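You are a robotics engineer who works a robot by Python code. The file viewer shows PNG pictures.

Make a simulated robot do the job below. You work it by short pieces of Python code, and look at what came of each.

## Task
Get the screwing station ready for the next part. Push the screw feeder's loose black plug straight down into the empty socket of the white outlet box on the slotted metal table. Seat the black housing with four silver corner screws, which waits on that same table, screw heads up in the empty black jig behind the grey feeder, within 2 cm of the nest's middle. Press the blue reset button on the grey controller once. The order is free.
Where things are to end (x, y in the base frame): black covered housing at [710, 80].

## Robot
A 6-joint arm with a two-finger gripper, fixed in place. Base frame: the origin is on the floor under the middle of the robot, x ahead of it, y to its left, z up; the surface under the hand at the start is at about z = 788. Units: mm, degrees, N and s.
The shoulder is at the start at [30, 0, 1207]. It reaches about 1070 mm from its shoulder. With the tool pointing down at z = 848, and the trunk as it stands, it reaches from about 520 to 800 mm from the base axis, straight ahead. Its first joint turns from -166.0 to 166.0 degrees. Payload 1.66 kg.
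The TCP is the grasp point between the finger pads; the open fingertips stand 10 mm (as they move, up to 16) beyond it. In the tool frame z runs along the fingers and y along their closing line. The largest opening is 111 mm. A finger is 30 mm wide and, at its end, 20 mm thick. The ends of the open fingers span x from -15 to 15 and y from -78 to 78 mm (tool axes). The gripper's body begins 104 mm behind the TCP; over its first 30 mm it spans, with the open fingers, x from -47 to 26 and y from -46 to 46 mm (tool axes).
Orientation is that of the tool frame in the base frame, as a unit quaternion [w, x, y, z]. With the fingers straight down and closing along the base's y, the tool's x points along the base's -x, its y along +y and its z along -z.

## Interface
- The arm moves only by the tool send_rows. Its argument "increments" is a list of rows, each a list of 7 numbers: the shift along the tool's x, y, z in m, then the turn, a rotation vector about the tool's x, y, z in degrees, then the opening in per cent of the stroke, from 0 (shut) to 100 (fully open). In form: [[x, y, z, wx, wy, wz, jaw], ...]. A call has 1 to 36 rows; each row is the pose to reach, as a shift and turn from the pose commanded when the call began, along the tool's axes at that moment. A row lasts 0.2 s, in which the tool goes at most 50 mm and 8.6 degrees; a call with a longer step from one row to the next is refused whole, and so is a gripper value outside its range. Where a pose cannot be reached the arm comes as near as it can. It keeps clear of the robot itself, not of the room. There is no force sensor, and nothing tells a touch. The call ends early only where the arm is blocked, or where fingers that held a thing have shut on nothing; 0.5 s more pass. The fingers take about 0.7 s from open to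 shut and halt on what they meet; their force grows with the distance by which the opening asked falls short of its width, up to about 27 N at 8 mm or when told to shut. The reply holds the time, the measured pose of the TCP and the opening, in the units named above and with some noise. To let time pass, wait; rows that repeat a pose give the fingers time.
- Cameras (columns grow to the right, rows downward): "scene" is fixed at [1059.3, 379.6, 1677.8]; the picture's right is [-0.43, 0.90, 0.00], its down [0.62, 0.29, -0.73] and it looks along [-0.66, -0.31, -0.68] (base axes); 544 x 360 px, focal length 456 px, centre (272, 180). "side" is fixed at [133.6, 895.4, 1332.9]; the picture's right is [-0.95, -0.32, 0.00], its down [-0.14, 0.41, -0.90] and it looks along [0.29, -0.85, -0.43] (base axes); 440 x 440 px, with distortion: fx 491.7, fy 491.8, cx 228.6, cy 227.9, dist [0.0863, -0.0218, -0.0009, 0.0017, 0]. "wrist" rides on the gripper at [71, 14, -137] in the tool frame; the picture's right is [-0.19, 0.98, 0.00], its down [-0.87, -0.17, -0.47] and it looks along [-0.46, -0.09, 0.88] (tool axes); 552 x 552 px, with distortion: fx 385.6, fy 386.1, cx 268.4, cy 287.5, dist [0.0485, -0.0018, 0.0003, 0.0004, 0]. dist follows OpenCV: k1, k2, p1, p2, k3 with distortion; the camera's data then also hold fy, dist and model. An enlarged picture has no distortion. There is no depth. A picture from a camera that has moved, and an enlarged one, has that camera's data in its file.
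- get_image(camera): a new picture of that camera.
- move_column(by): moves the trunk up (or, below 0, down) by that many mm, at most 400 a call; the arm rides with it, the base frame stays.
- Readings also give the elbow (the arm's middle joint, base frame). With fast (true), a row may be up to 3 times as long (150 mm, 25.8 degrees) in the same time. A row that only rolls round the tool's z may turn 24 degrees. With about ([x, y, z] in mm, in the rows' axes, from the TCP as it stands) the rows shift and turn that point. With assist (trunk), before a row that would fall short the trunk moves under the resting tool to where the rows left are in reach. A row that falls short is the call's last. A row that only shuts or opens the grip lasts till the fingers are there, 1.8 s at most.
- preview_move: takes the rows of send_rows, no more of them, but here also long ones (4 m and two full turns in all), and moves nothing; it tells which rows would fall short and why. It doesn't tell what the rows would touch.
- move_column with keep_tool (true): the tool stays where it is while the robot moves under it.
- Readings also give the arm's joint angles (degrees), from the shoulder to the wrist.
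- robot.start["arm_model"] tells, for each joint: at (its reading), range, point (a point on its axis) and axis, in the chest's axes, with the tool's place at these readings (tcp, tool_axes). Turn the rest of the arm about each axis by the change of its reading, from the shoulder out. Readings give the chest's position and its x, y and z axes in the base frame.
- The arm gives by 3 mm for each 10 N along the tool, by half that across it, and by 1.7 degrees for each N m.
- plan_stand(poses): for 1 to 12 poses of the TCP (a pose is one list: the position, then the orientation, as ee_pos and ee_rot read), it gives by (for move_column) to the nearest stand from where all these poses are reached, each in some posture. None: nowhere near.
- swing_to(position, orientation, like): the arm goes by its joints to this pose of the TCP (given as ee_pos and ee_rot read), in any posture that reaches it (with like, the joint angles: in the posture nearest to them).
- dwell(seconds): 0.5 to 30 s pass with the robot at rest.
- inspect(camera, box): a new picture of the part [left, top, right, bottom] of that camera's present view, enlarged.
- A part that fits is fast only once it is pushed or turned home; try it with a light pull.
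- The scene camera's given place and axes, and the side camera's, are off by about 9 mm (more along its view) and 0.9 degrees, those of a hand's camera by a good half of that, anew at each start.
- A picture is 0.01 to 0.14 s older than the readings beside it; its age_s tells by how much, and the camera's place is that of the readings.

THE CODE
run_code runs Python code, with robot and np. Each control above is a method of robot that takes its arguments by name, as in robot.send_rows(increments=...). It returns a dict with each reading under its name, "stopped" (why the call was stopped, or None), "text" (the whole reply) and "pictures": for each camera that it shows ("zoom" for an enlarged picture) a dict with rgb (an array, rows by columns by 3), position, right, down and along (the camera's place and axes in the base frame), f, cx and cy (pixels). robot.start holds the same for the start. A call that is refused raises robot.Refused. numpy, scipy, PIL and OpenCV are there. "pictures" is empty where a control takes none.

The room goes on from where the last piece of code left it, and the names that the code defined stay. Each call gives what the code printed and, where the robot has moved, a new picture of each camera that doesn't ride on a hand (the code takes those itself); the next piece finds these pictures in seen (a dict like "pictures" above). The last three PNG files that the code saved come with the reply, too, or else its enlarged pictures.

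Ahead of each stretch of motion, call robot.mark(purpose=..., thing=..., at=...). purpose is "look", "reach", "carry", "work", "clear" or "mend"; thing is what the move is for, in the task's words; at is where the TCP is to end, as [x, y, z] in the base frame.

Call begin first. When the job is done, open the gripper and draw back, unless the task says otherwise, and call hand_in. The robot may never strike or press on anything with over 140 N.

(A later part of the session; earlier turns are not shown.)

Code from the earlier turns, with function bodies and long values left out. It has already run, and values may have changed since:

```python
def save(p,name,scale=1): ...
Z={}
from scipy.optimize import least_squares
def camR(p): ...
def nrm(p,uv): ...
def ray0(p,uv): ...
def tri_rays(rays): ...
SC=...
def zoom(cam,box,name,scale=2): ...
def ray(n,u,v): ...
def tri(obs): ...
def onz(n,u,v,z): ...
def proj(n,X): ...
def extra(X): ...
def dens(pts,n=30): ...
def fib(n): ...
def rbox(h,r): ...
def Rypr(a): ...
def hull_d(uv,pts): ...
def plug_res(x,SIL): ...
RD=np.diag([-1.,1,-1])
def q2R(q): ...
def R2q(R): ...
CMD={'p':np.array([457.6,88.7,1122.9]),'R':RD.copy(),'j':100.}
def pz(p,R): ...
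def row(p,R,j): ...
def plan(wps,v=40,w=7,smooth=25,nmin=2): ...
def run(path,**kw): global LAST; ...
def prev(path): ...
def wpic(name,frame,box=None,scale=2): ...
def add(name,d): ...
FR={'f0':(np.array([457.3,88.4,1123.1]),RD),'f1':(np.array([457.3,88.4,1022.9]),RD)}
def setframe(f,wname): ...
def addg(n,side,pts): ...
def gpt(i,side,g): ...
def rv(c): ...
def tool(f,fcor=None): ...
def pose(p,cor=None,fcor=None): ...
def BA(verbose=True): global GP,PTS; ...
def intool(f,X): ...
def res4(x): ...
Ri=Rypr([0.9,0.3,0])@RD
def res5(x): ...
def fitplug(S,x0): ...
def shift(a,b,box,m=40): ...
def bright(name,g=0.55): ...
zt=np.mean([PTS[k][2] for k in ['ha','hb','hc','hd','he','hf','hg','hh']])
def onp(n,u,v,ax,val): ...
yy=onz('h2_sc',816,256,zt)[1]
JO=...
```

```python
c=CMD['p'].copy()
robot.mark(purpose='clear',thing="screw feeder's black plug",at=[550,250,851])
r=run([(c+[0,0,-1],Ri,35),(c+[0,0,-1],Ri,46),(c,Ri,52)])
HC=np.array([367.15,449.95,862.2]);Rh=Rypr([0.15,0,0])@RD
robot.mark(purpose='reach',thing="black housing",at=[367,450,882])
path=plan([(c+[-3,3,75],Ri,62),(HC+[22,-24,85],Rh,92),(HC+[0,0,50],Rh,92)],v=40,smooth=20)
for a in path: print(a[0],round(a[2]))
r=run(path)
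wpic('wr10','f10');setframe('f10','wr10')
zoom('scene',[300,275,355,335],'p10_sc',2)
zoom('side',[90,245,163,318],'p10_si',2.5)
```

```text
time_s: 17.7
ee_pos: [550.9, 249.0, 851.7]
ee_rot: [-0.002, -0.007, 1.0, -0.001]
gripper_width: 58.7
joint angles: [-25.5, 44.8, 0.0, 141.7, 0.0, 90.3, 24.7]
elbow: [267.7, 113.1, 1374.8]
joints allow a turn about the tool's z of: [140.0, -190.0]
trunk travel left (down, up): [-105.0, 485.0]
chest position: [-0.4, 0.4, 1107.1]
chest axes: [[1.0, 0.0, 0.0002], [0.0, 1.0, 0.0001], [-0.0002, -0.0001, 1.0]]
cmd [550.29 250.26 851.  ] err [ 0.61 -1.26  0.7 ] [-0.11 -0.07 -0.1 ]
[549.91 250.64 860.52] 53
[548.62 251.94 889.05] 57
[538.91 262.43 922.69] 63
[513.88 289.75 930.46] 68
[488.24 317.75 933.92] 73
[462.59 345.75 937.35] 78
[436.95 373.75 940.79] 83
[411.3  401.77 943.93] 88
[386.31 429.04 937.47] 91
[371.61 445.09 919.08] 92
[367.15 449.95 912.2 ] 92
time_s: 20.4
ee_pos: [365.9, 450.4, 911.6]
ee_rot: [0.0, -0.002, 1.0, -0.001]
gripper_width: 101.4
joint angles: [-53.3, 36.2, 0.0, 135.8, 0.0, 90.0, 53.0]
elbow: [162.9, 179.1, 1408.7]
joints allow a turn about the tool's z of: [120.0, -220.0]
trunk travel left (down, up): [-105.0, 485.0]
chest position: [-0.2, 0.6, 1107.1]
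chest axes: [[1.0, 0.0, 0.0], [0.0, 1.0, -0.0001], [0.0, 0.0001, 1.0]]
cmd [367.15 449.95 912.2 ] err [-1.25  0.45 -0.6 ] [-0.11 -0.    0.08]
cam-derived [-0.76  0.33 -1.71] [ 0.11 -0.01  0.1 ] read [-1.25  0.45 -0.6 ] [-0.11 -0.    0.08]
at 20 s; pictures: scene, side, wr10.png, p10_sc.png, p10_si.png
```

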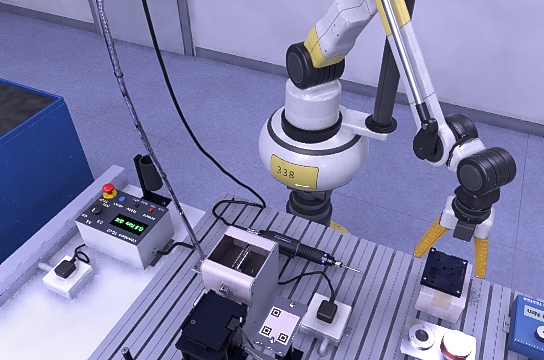

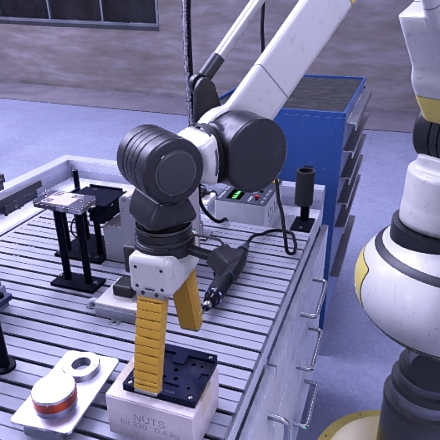

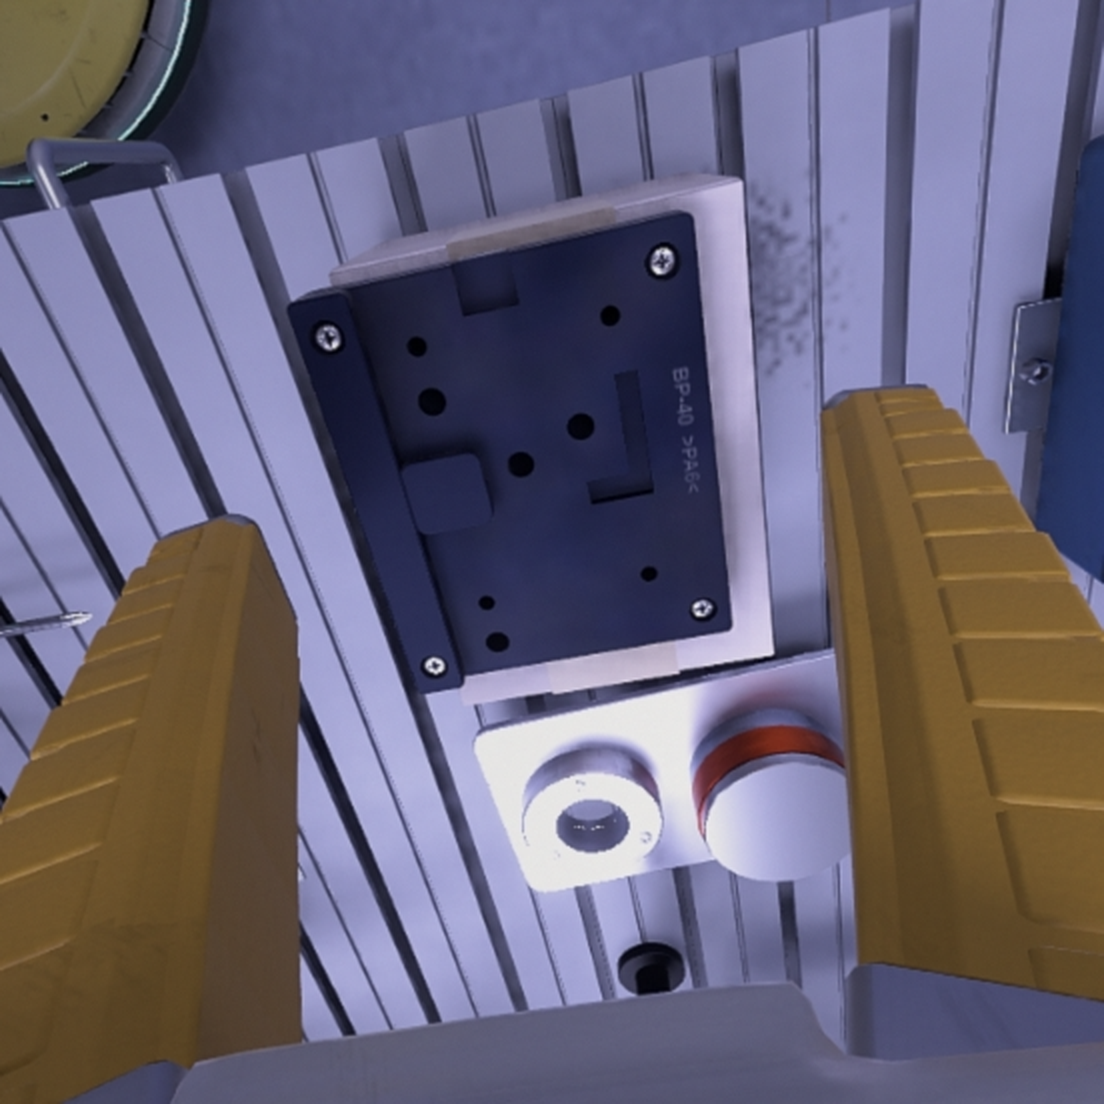

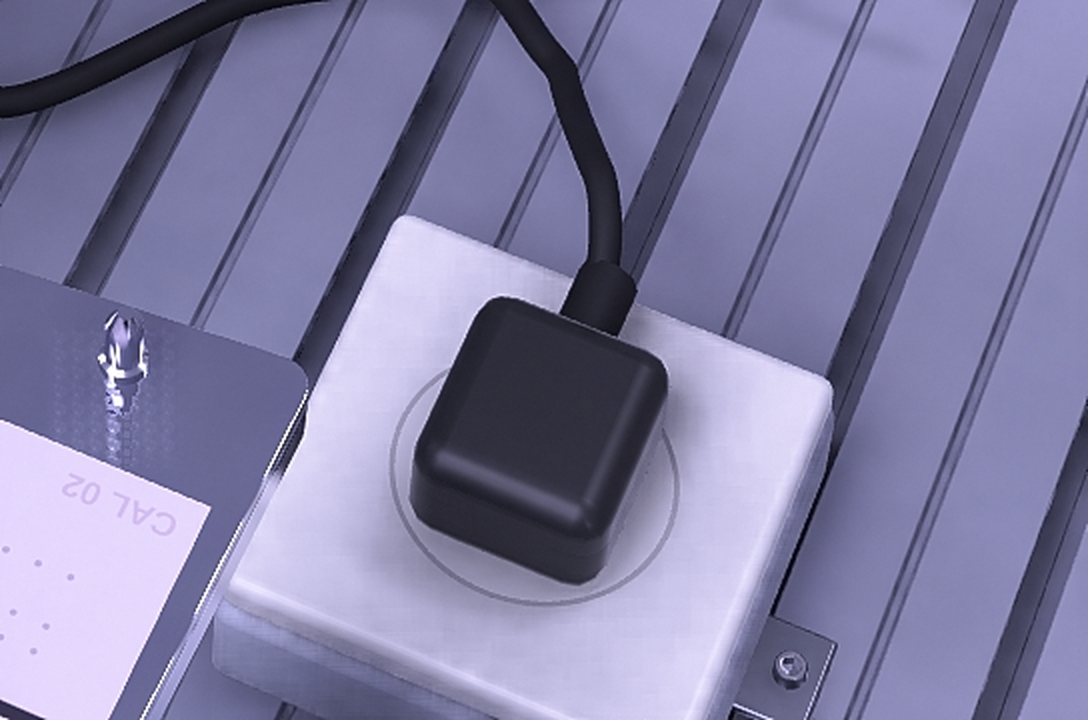

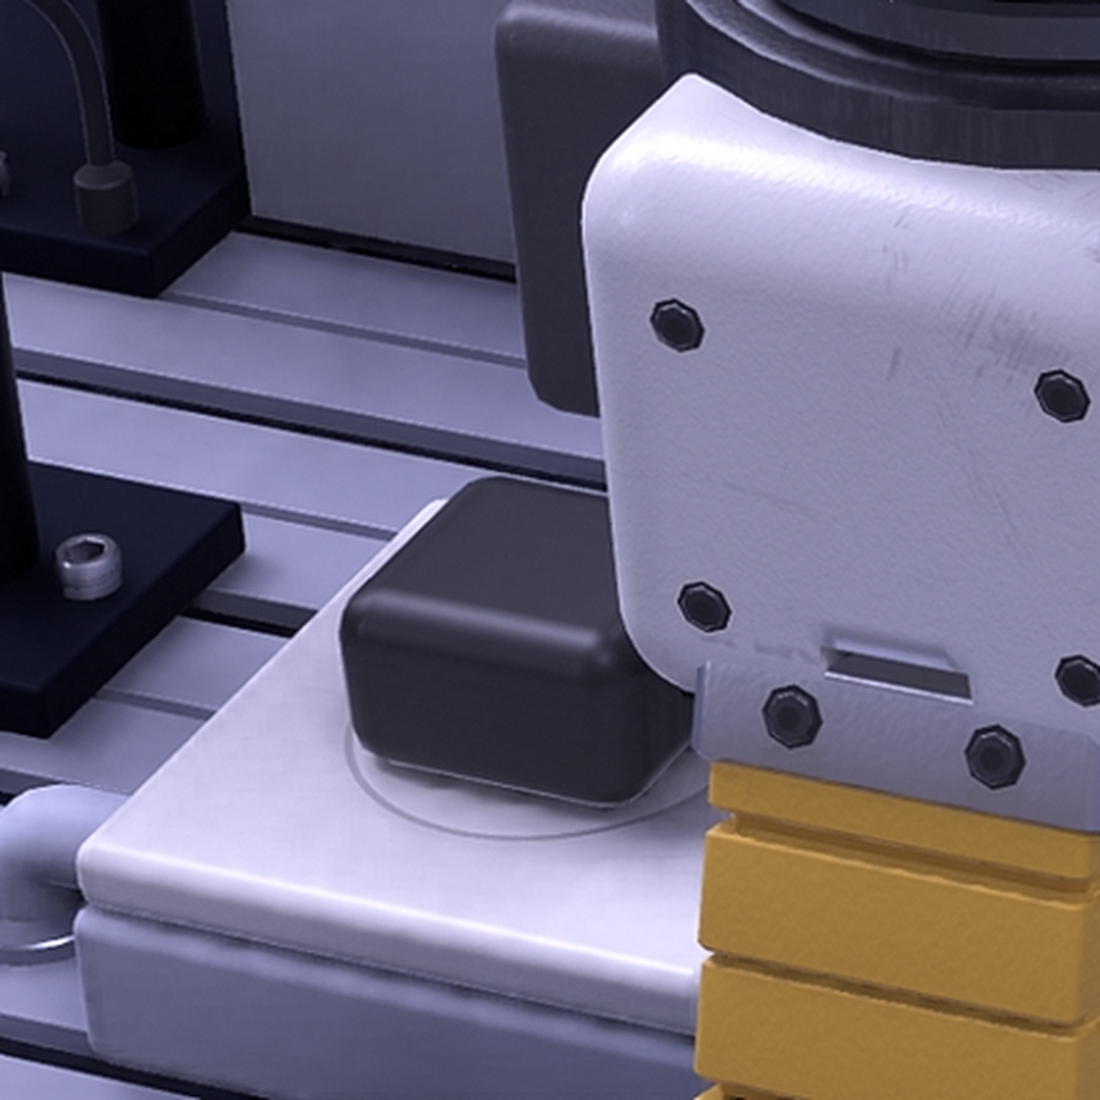

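```python
Z['p10_si']['frame']='f10'
addg('p10_si',1,[(677,325),(1062,396),(704,607),(1082,680)])
add('wr10',{'hs1':(328,337.5),'hs2':(662,261),'hs3':(702,608.5),'hs4':(435,666),'ha':(417,347),'hb':(432,402),'hc':(610,316),'hd':(521,464.5),'he':(580.5,426.5),'hf':(487,603),'hg':(497.5,642),'hh':(649,574),'tip':(92,617)})
BA(['hs1','hs2','hs3','hs4','hd','holeA','holeB','dot'])
SIL10={'p10_sc':[(503,296),(550,311),(638,347),(660,360),(668,384),(665,422),(640,485),(608,560),(596,578),(578,583),(512,559),(437,528),(419,512),(411,488),(417,440),(447,375),(480,309)],
'p10_si':[(492,476),(600,493),(468,484),(410,538),(355,594),(340,630),(350,725),(362,750),(385,761),(490,783),(605,804),(632,800),(675,755)]}
fitplug(SIL10,[550,250,841,0,0,0])
zoom('side',[120,300,220,400],'t10_si',2.5)
zoom('scene',[405,225,500,295],'t10_sc',2)
```

```text
cost 59.67033608572605 GP [  15.32   43.48 -141.95 -117.85] [0.04 0.22 1.58 1.58]
scene [-4.3  -4.04 -7.05  0.63 -0.6  -0.04] +- [1.54 1.7  1.77 0.09 0.1  0.08]
side [-2.58  3.81 -0.82 -0.73 -0.22 -0.09] +- [1.33 1.71 1.42 0.08 0.1  0.07]
wrist [ 0.04  3.09 11.1  -0.1  -0.16  0.91] +- [0.39 0.84 1.39 0.1  0.1  0.1 ]
f0 [ 0.18 -0.45 -0.81  0.02  0.01 -0.02]
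f1 [-0.03 -0.16 -0.07  0.04  0.02 -0.01]
f10 [-0.27  0.39 -0.17  0.04 -0.12  0.02]
f2 [ 0.09  0.15  0.02 -0.19  0.05 -0.07]
f3 [ 0.03 -0.53  0.32 -0.04 -0.02  0.06]
f4 [-0.07  0.45 -0.02 -0.1   0.05 -0.01]
f5 [ 0.05  0.1   0.63  0.02 -0.03 -0.04]
g_sc [0.8 0.3 0.1 0.4]
g_si [0.1 0.7 0.2 0.3]
g1_sc [0.6 0.6 0.9 0.3]
g1_si [0.7 0.7 0.5 1.1]
g2_si [0.5 0.1 0.4 0.8]
g2_sc [0.4 0.1 2.4 0.7]
g4_si [0.3 0.3 0.6 0.1]
p10_si [0.5 0.2 1.  0.8]
holeA [550.27 241.33 827.67] +- [0.44 0.47 1.6 ] [0.1, 0.5, 1.1, 0.3, 0.2, 0.2, 0.9, 0.4]
holeB [550.25 260.37 827.74] +- [0.43 0.47 1.6 ] [0.4, 0.2, 0.4, 0.7, 0.0, 0.6, 0.6]
dot [730.44  50.47 929.62] +- [0.66 0.63 1.71] [0.5, 0.5, 0.3]
tip [405.84 291.23 815.16] +- [0.44 0.5  1.59] [1.1, 0.7, 0.8, 0.5, 1.2, 0.9, 2.9, 1.7, 0.3]
hs1 [326.25 415.25 877.29] +- [0.45 0.57 1.57] [0.9, 0.4, 0.8, 0.7, 0.7]
hs2 [326.32 484.72 872.36] +- [0.5  0.61 1.56] [0.1, 0.5, 0.4, 1.2, 0.5]
hs3 [409.44 484.84 872.31] +- [0.47 0.56 1.55] [1.1, 1.2, 1.4, 1.4, 1.3]
hs4 [409.32 415.28 877.2 ] +- [0.41 0.51 1.55] [1.0, 0.4, 0.6, 1.2, 0.6, 0.3, 0.8]
ft1 [539.02   7.97 953.09] +- [0.58 0.55 1.71] [4.8, 2.9, 0.2, 0.9]
hd [362.23 447.82 873.29] +- [0.45 0.56 1.56] [0.6, 0.3, 0.1, 0.4]
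[550.12 251.11 839.5   -0.01   0.23  -0.13] 1.072108141677619 gap 0.17615564039226683
at 20 s; pictures: t10_si.png, t10_sc.png
```

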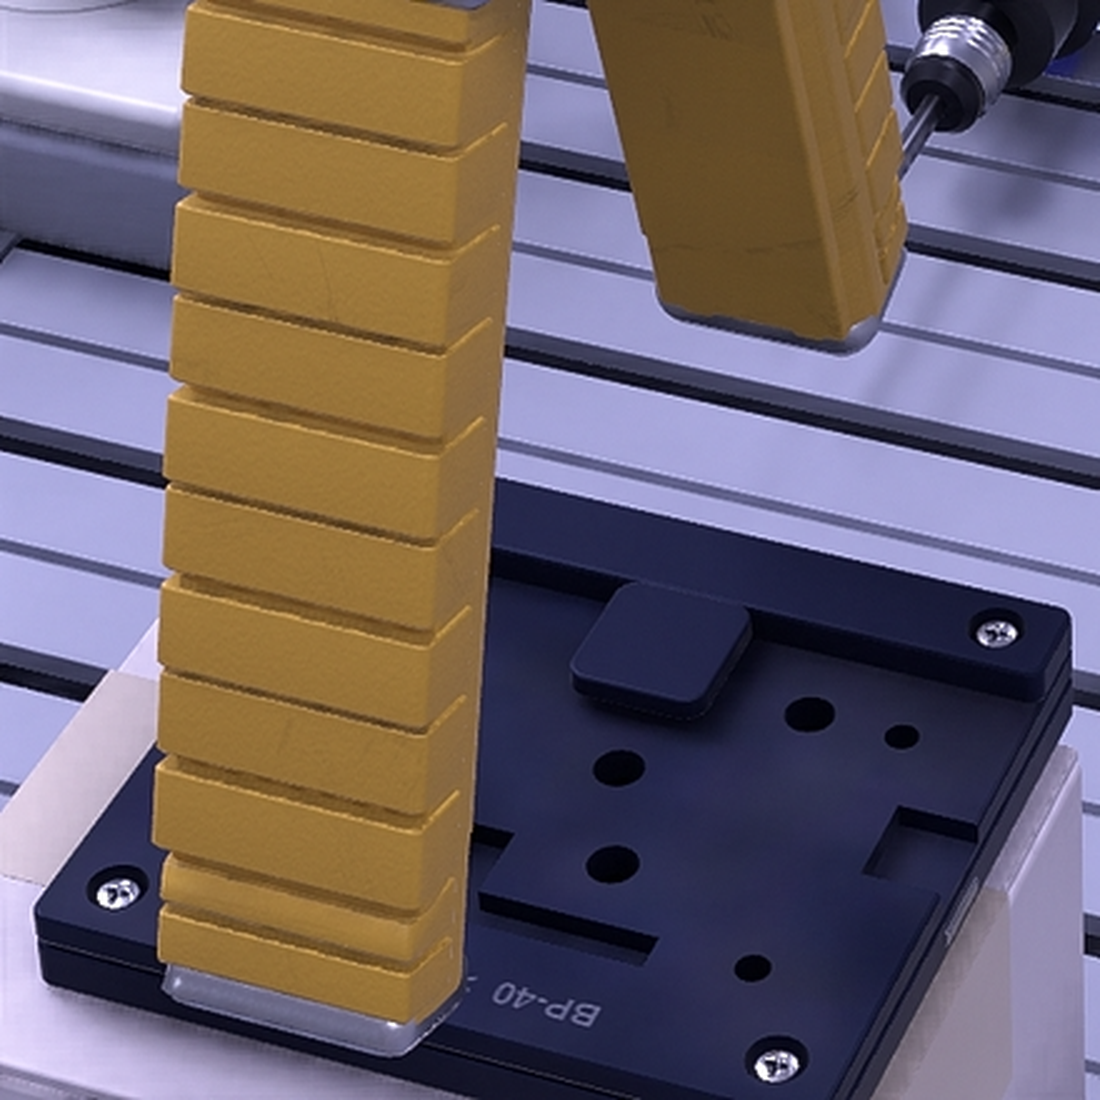

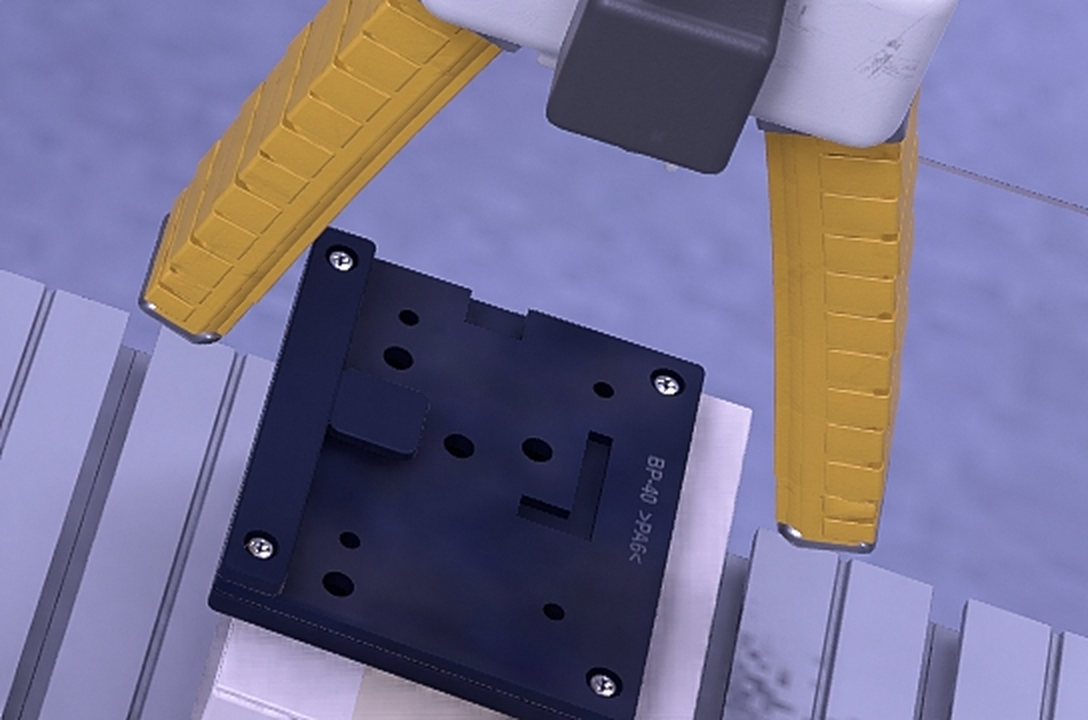

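```python
for o in [[('t10_si',670,317),('t10_sc',205,343)],[('t10_si',174,1000),('t10_sc',867,552)]]:
    X,e=tri(o);print(intool('f10',X),e)
for f,o in [('f2',[('g2_si',249,682),('g2_sc',667,652)]),('f1',[('g1_si',350,652),('g1_sc',324,519)])]:
    X,e=tri(o);print(f,intool(f,X),e)
print('wall',tri([('j2_sc',247,419),('j2_si',414,293)]),tri([('j2_sc',233,410),('j2_si',423,286)]),tri([('j2_sc',304,516),('j2_si',266,335)]),'floor',tri([('j2_sc',238,472),('j2_si',361,324)]))
zoom('side',[62,165,135,238],'j3_si',2.5);bright('j3_si',.45)
```

```text
[-11.86 -57.34  14.92] [0.26, 0.26]
[-12.46  72.7    9.65] [0.07, 0.07]
f2 [-13.06  50.66  15.17] [0.11, 0.11]
f1 [-12.82 -64.42  11.98] [0.53, 0.53]
wall (array([749.99,  40.49, 933.76]), [0.25, 0.25]) (array([749.98,  37.59, 934.03]), [0.12, 0.12]) (array([761.52,  60.49, 933.35]), [0.13, 0.13]) floor (array([757.76,  43.05, 929.03]), [0.05, 0.05])
at 20 s; pictures: j3_si.png
```

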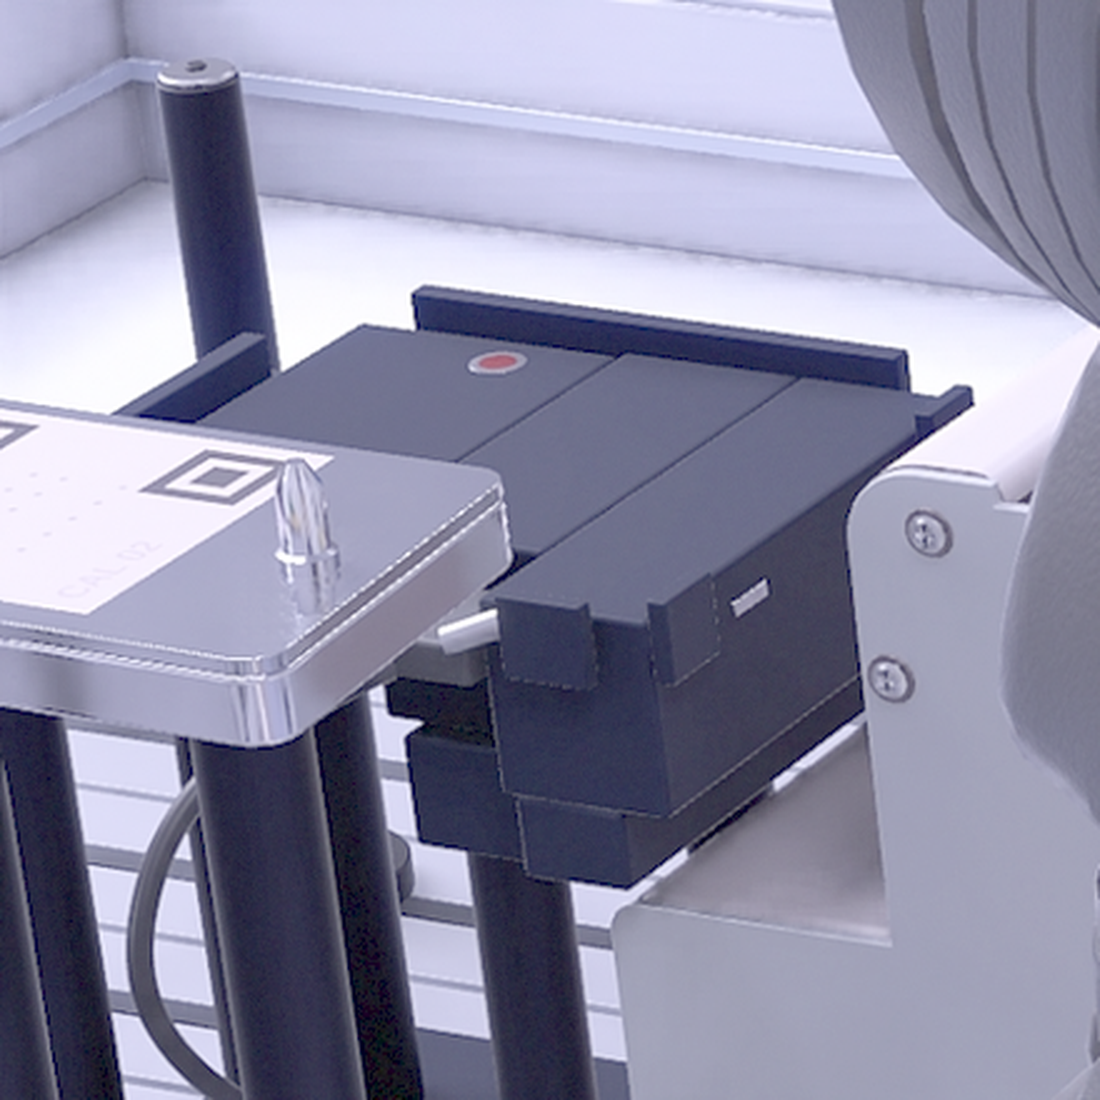

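```python
add('j3_si',{'dot':(498,362.5),'fs1':(929,533),'fs2':(892,679),'qr1':(213,477)});add('j2_sc',{'dot':(353.5,363),'fs2':(937,88)})
GH=np.array([367.85,450.05,882.6])+[0.4,-0.2,0.3];Rh=RD
robot.mark(purpose='reach',thing="black housing",at=[368,450,883])
path=plan([(GH,Rh,86)],v=14)+[(GH,Rh,78),(GH,Rh,70),(GH,Rh,62)]
r=run(path)
wpic('wr11','f11');setframe('f11','wr11')
zoom('side',[120,320,220,420],'t11_si',2.5)
zoom('scene',[400,235,495,305],'t11_sc',2)
```

```text
time_s: 23.1
ee_pos: [369.7, 450.5, 883.1]
ee_rot: [0.0, -0.002, 1.0, 0.001]
gripper_width: 79.3
joint angles: [-52.9, 39.6, 0.0, 139.4, 0.1, 89.8, 52.7]
elbow: [173.3, 193.2, 1392.9]
joints allow a turn about the tool's z of: [120.0, -220.0]
trunk travel left (down, up): [-105.0, 485.0]
chest position: [-0.3, 0.3, 1107.1]
chest axes: [[1.0, 0.0, 0.0001], [0.0, 1.0, 0.0002], [-0.0001, -0.0002, 1.0]]
cmd [368.25 449.85 882.9 ] err [1.45 0.65 0.2 ] [0.11 0.   0.23]
cam-derived [ 1.   -0.26  0.15] [ 0.26 -0.09  0.13] read [1.45 0.65 0.2 ] [0.11 0.   0.23]
at 23 s; pictures: scene, side, wr11.png, t11_si.png, t11_sc.png
```

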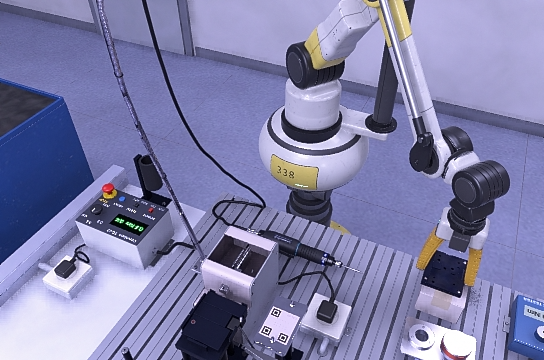

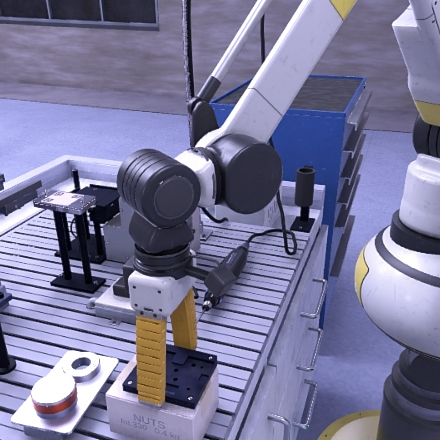

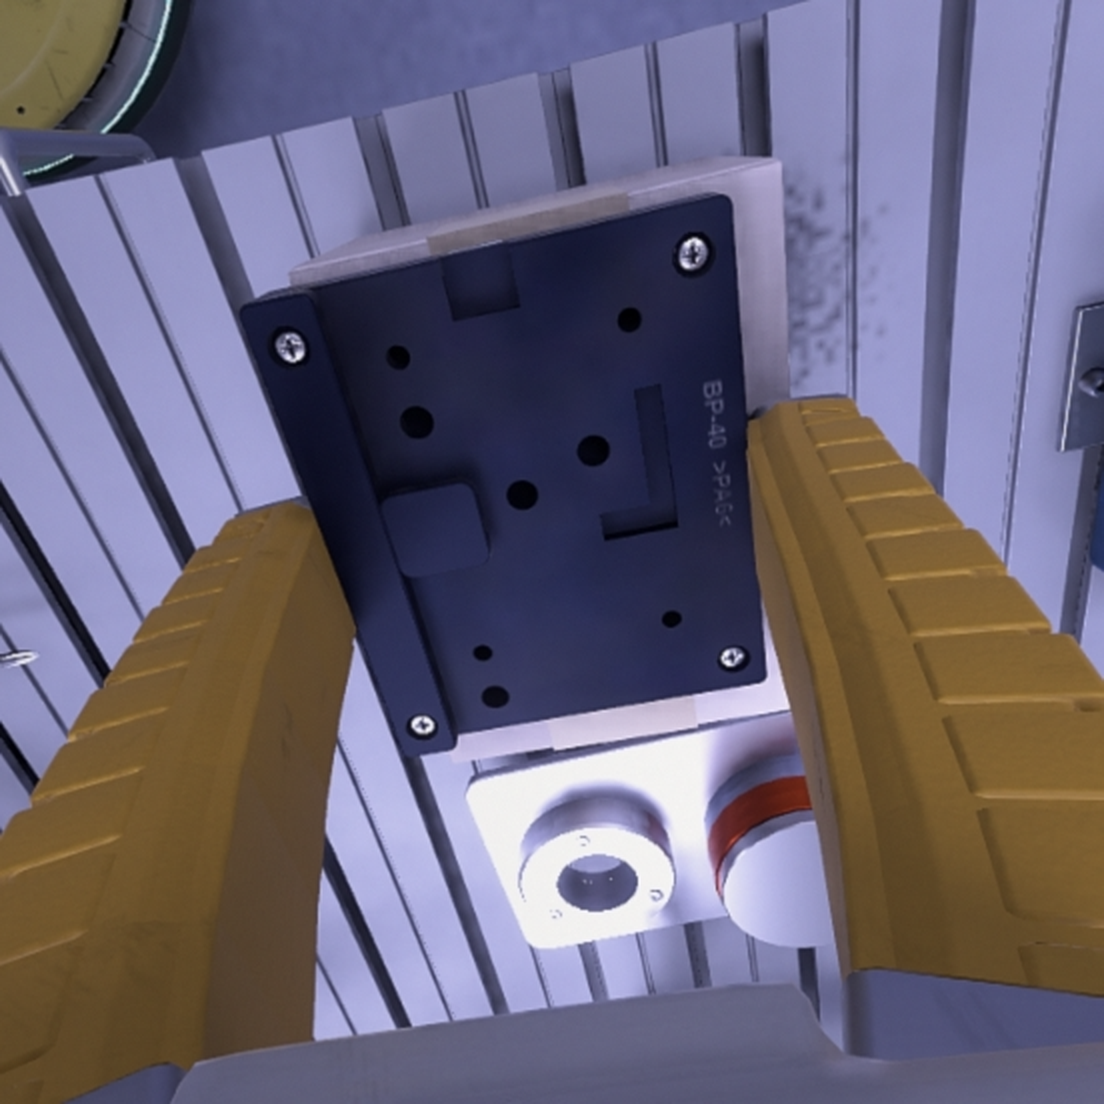

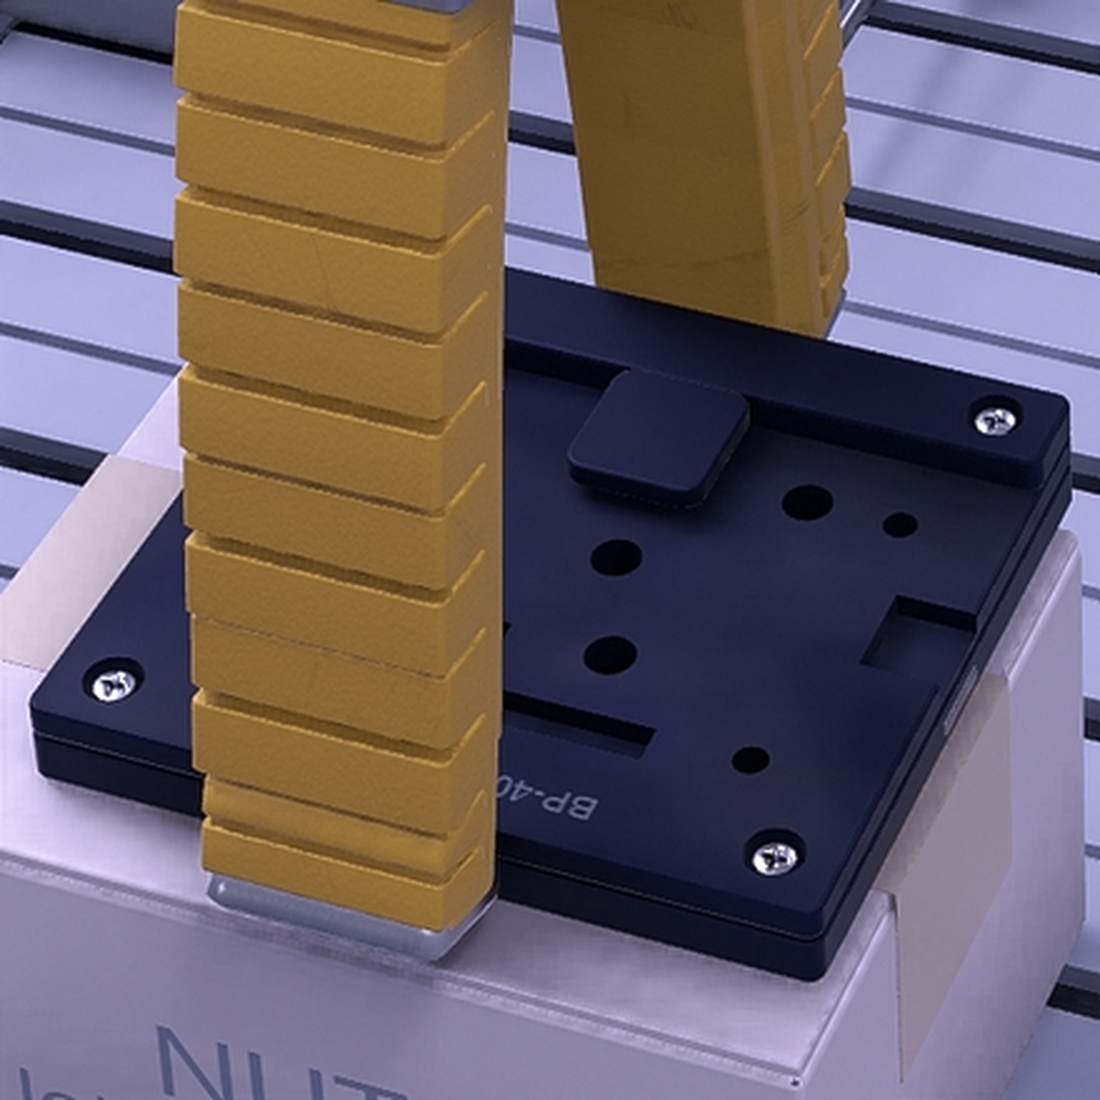

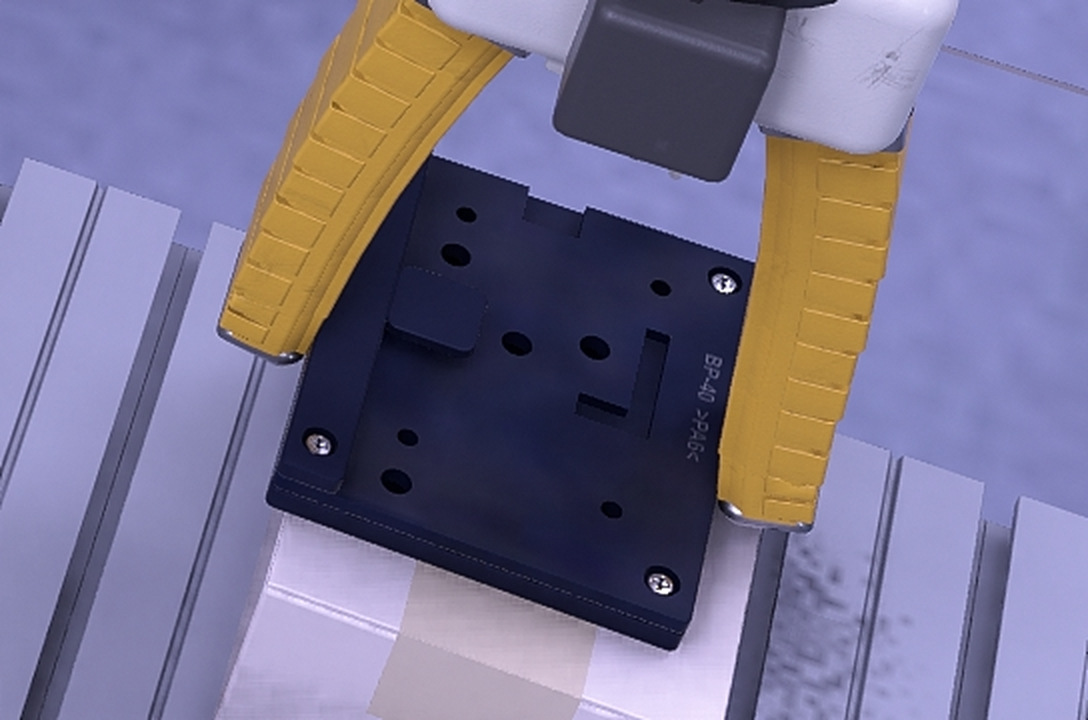

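```python
NC=np.array([711.0,83.8,929.1])
robot.mark(purpose='carry',thing="black housing",at=[711,84,951])
r=run(plan([(GH+[2,-2,30],Rh,62)],v=20))
wpic('wr12','f12');setframe('f12','wr12')
for b in [(260,315,320,375),(665,225,725,285),(705,630,755,680),(402,700,448,745)]: print(shift('wr11','wr12',b,15))
```

```text
time_s: 24.2
ee_pos: [369.7, 447.9, 911.9]
ee_rot: [0.001, -0.001, 1.0, -0.002]
gripper_width: 79.6
joint angles: [-52.9, 36.2, 0.0, 135.5, -0.2, 90.1, 52.7]
elbow: [161.1, 176.7, 1411.1]
joints allow a turn about the tool's z of: [120.0, -220.0]
trunk travel left (down, up): [-105.0, 485.0]
chest position: [-0.1, 0.7, 1107.1]
chest axes: [[1.0, 0.0, -0.0001], [0.0, 1.0, -0.0002], [0.0001, 0.0002, 1.0]]
cmd [370.25 447.85 912.9 ] err [-0.55  0.05 -1.  ] [-0.23 -0.11  0.11]
cam-derived [ 0.04  0.93 -1.73] [-0.14 -0.19  0.18] read [-0.55  0.05 -1.  ] [-0.23 -0.11  0.11]
(np.int64(1), np.int64(0), 0.982)
(np.int64(0), np.int64(0), 0.981)
(np.int64(0), np.int64(-1), 0.99)
(np.int64(0), np.int64(0), 0.985)
at 24 s; pictures: scene, side, wr12.png
```

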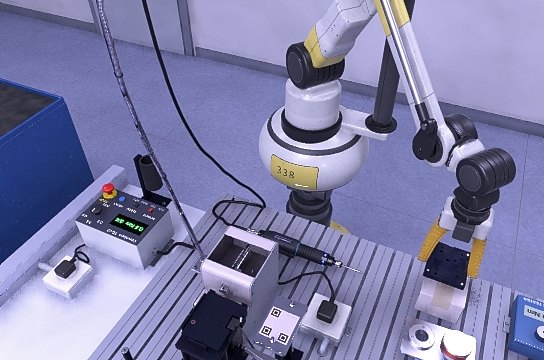

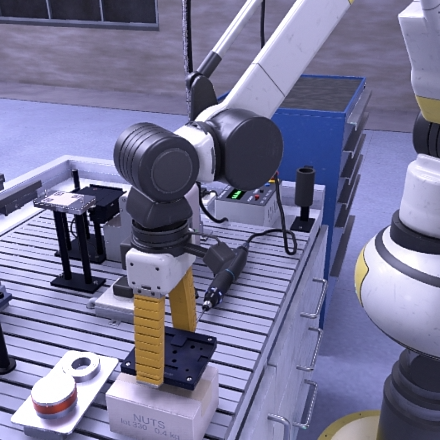

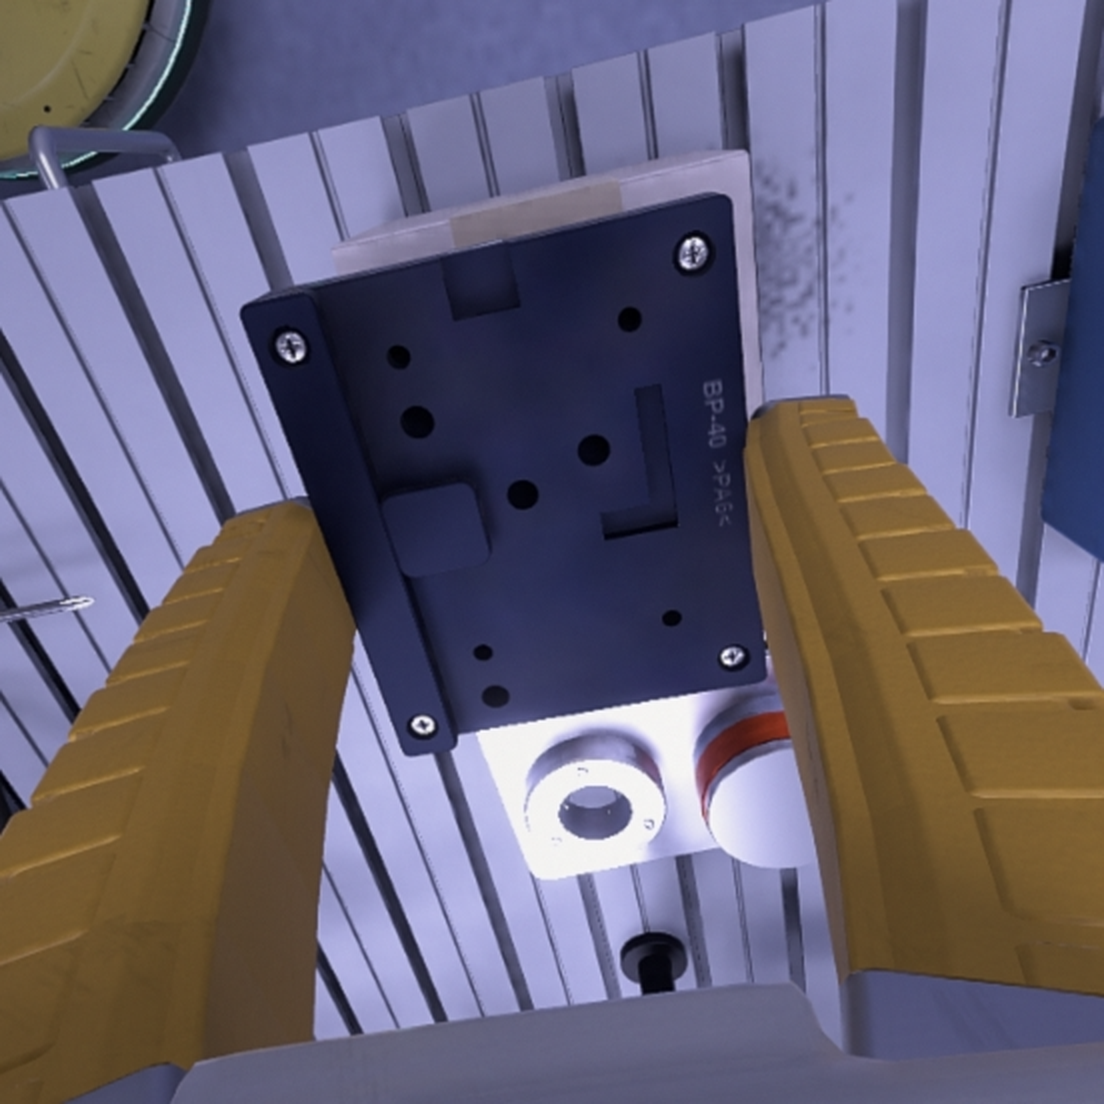

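```python
HK=['hs1','hs2','hs3','hs4','ha','hb','hc','hd','he','hf','hg','hh']
c0=np.mean([PTS[k] for k in HK[:4]],0);c0[2]=np.mean([PTS[k][2] for k in HK[4:]])-12.0
HM={k:PTS[k]-c0 for k in HK}
def fith(obs,x0):
    def f(x):
        R=Rypr(x[3:]);return np.concatenate([(proj(n,np.array([HM[k] for k in d])@R.T+x[:3])-np.array(list(d.values()))).ravel() for n,d in obs.items()])
    s=least_squares(f,x0,loss='soft_l1');print('housing',s.x,np.abs(s.fun).mean());return s.x
HW={'hs1':(290.5,347),'hs2':(693,253.5),'hs3':(733,657),'hs4':(423,723.5),'ha':(398.5,357),'hb':(417,422),'hc':(629.5,319),'hd':(522.5,494.5),'he':(593.5,450.5),'hf':(483,652.5),'hg':(496,696),'hh':(672,618.5)}
xh=fith({'wr12':HW},np.r_[CMD['p']-[0,0,21],0,0,0]);ht=intool('f12',xh[:3]);print(ht)
A=NC-RD@ht+[0,0,13]
path=plan([([440,350,1005],Rh,62),([600,130,1030],Rh,62),(A+[-6,0,62],Rh,62),(A,Rh,62)],v=38,smooth=16)
for a in path: print(a[0])
prev(path)
r=run(path)
wpic('wr13','f13');setframe('f13','wr13');bright('wr13',.6)
zoom('scene',[175,280,250,353],'j13_sc',2);bright('j13_sc',.45)
zoom('side',[62,160,135,233],'j13_si',2.5);bright('j13_si',.45)
```

```text
housing [367.77 449.01 889.73  -0.09   0.03  -0.6 ] 0.2177679889851826
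[ 2.35  0.88 22.25]
[374.52 441.86 918.53]
[387.32 423.91 935.44]
[404.39 399.96 957.98]
[421.46 376.01 980.51]
[ 439.44  350.87 1000.77]
[ 460.64  321.62 1008.2 ]
[ 482.34  291.78 1011.62]
[ 504.04  261.94 1015.01]
[ 525.74  232.11 1018.4 ]
[ 547.44  202.27 1021.79]
[ 569.14  172.43 1025.18]
[ 591.4   143.01 1028.42]
[ 620.9   121.13 1029.23]
[ 654.7   106.01 1028.14]
[ 688.58   91.18 1026.19]
[ 709.43   83.07 1001.19]
[712.46  82.92 973.57]
[713.35  82.92 964.35]
18 every row is in reach
time_s: 28.2
ee_pos: [713.4, 82.2, 965.4]
ee_rot: [0.001, -0.001, 1.0, -0.001]
gripper_width: 79.6
joint angles: [-6.9, 47.1, 0.0, 115.0, -0.2, 89.9, 6.7]
elbow: [303.6, 34.2, 1363.9]
joints allow a turn about the tool's z of: [160.0, -180.0]
trunk travel left (down, up): [-105.0, 485.0]
chest position: [-0.1, 0.5, 1107.1]
chest axes: [[1.0, 0.0, -0.0001], [0.0, 1.0, 0.0], [0.0001, 0.0, 1.0]]
cmd [713.35  82.92 964.35] err [ 0.05 -0.72  1.05] [-0.11 -0.11  0.11]
cam-derived [ 0.62 -0.66  1.05] [-0.1  -0.3   0.16] read [ 0.05 -0.72  1.05] [-0.11 -0.11  0.11]
at 28 s; pictures: scene, side, wr13.png, j13_sc.png, j13_si.png
```

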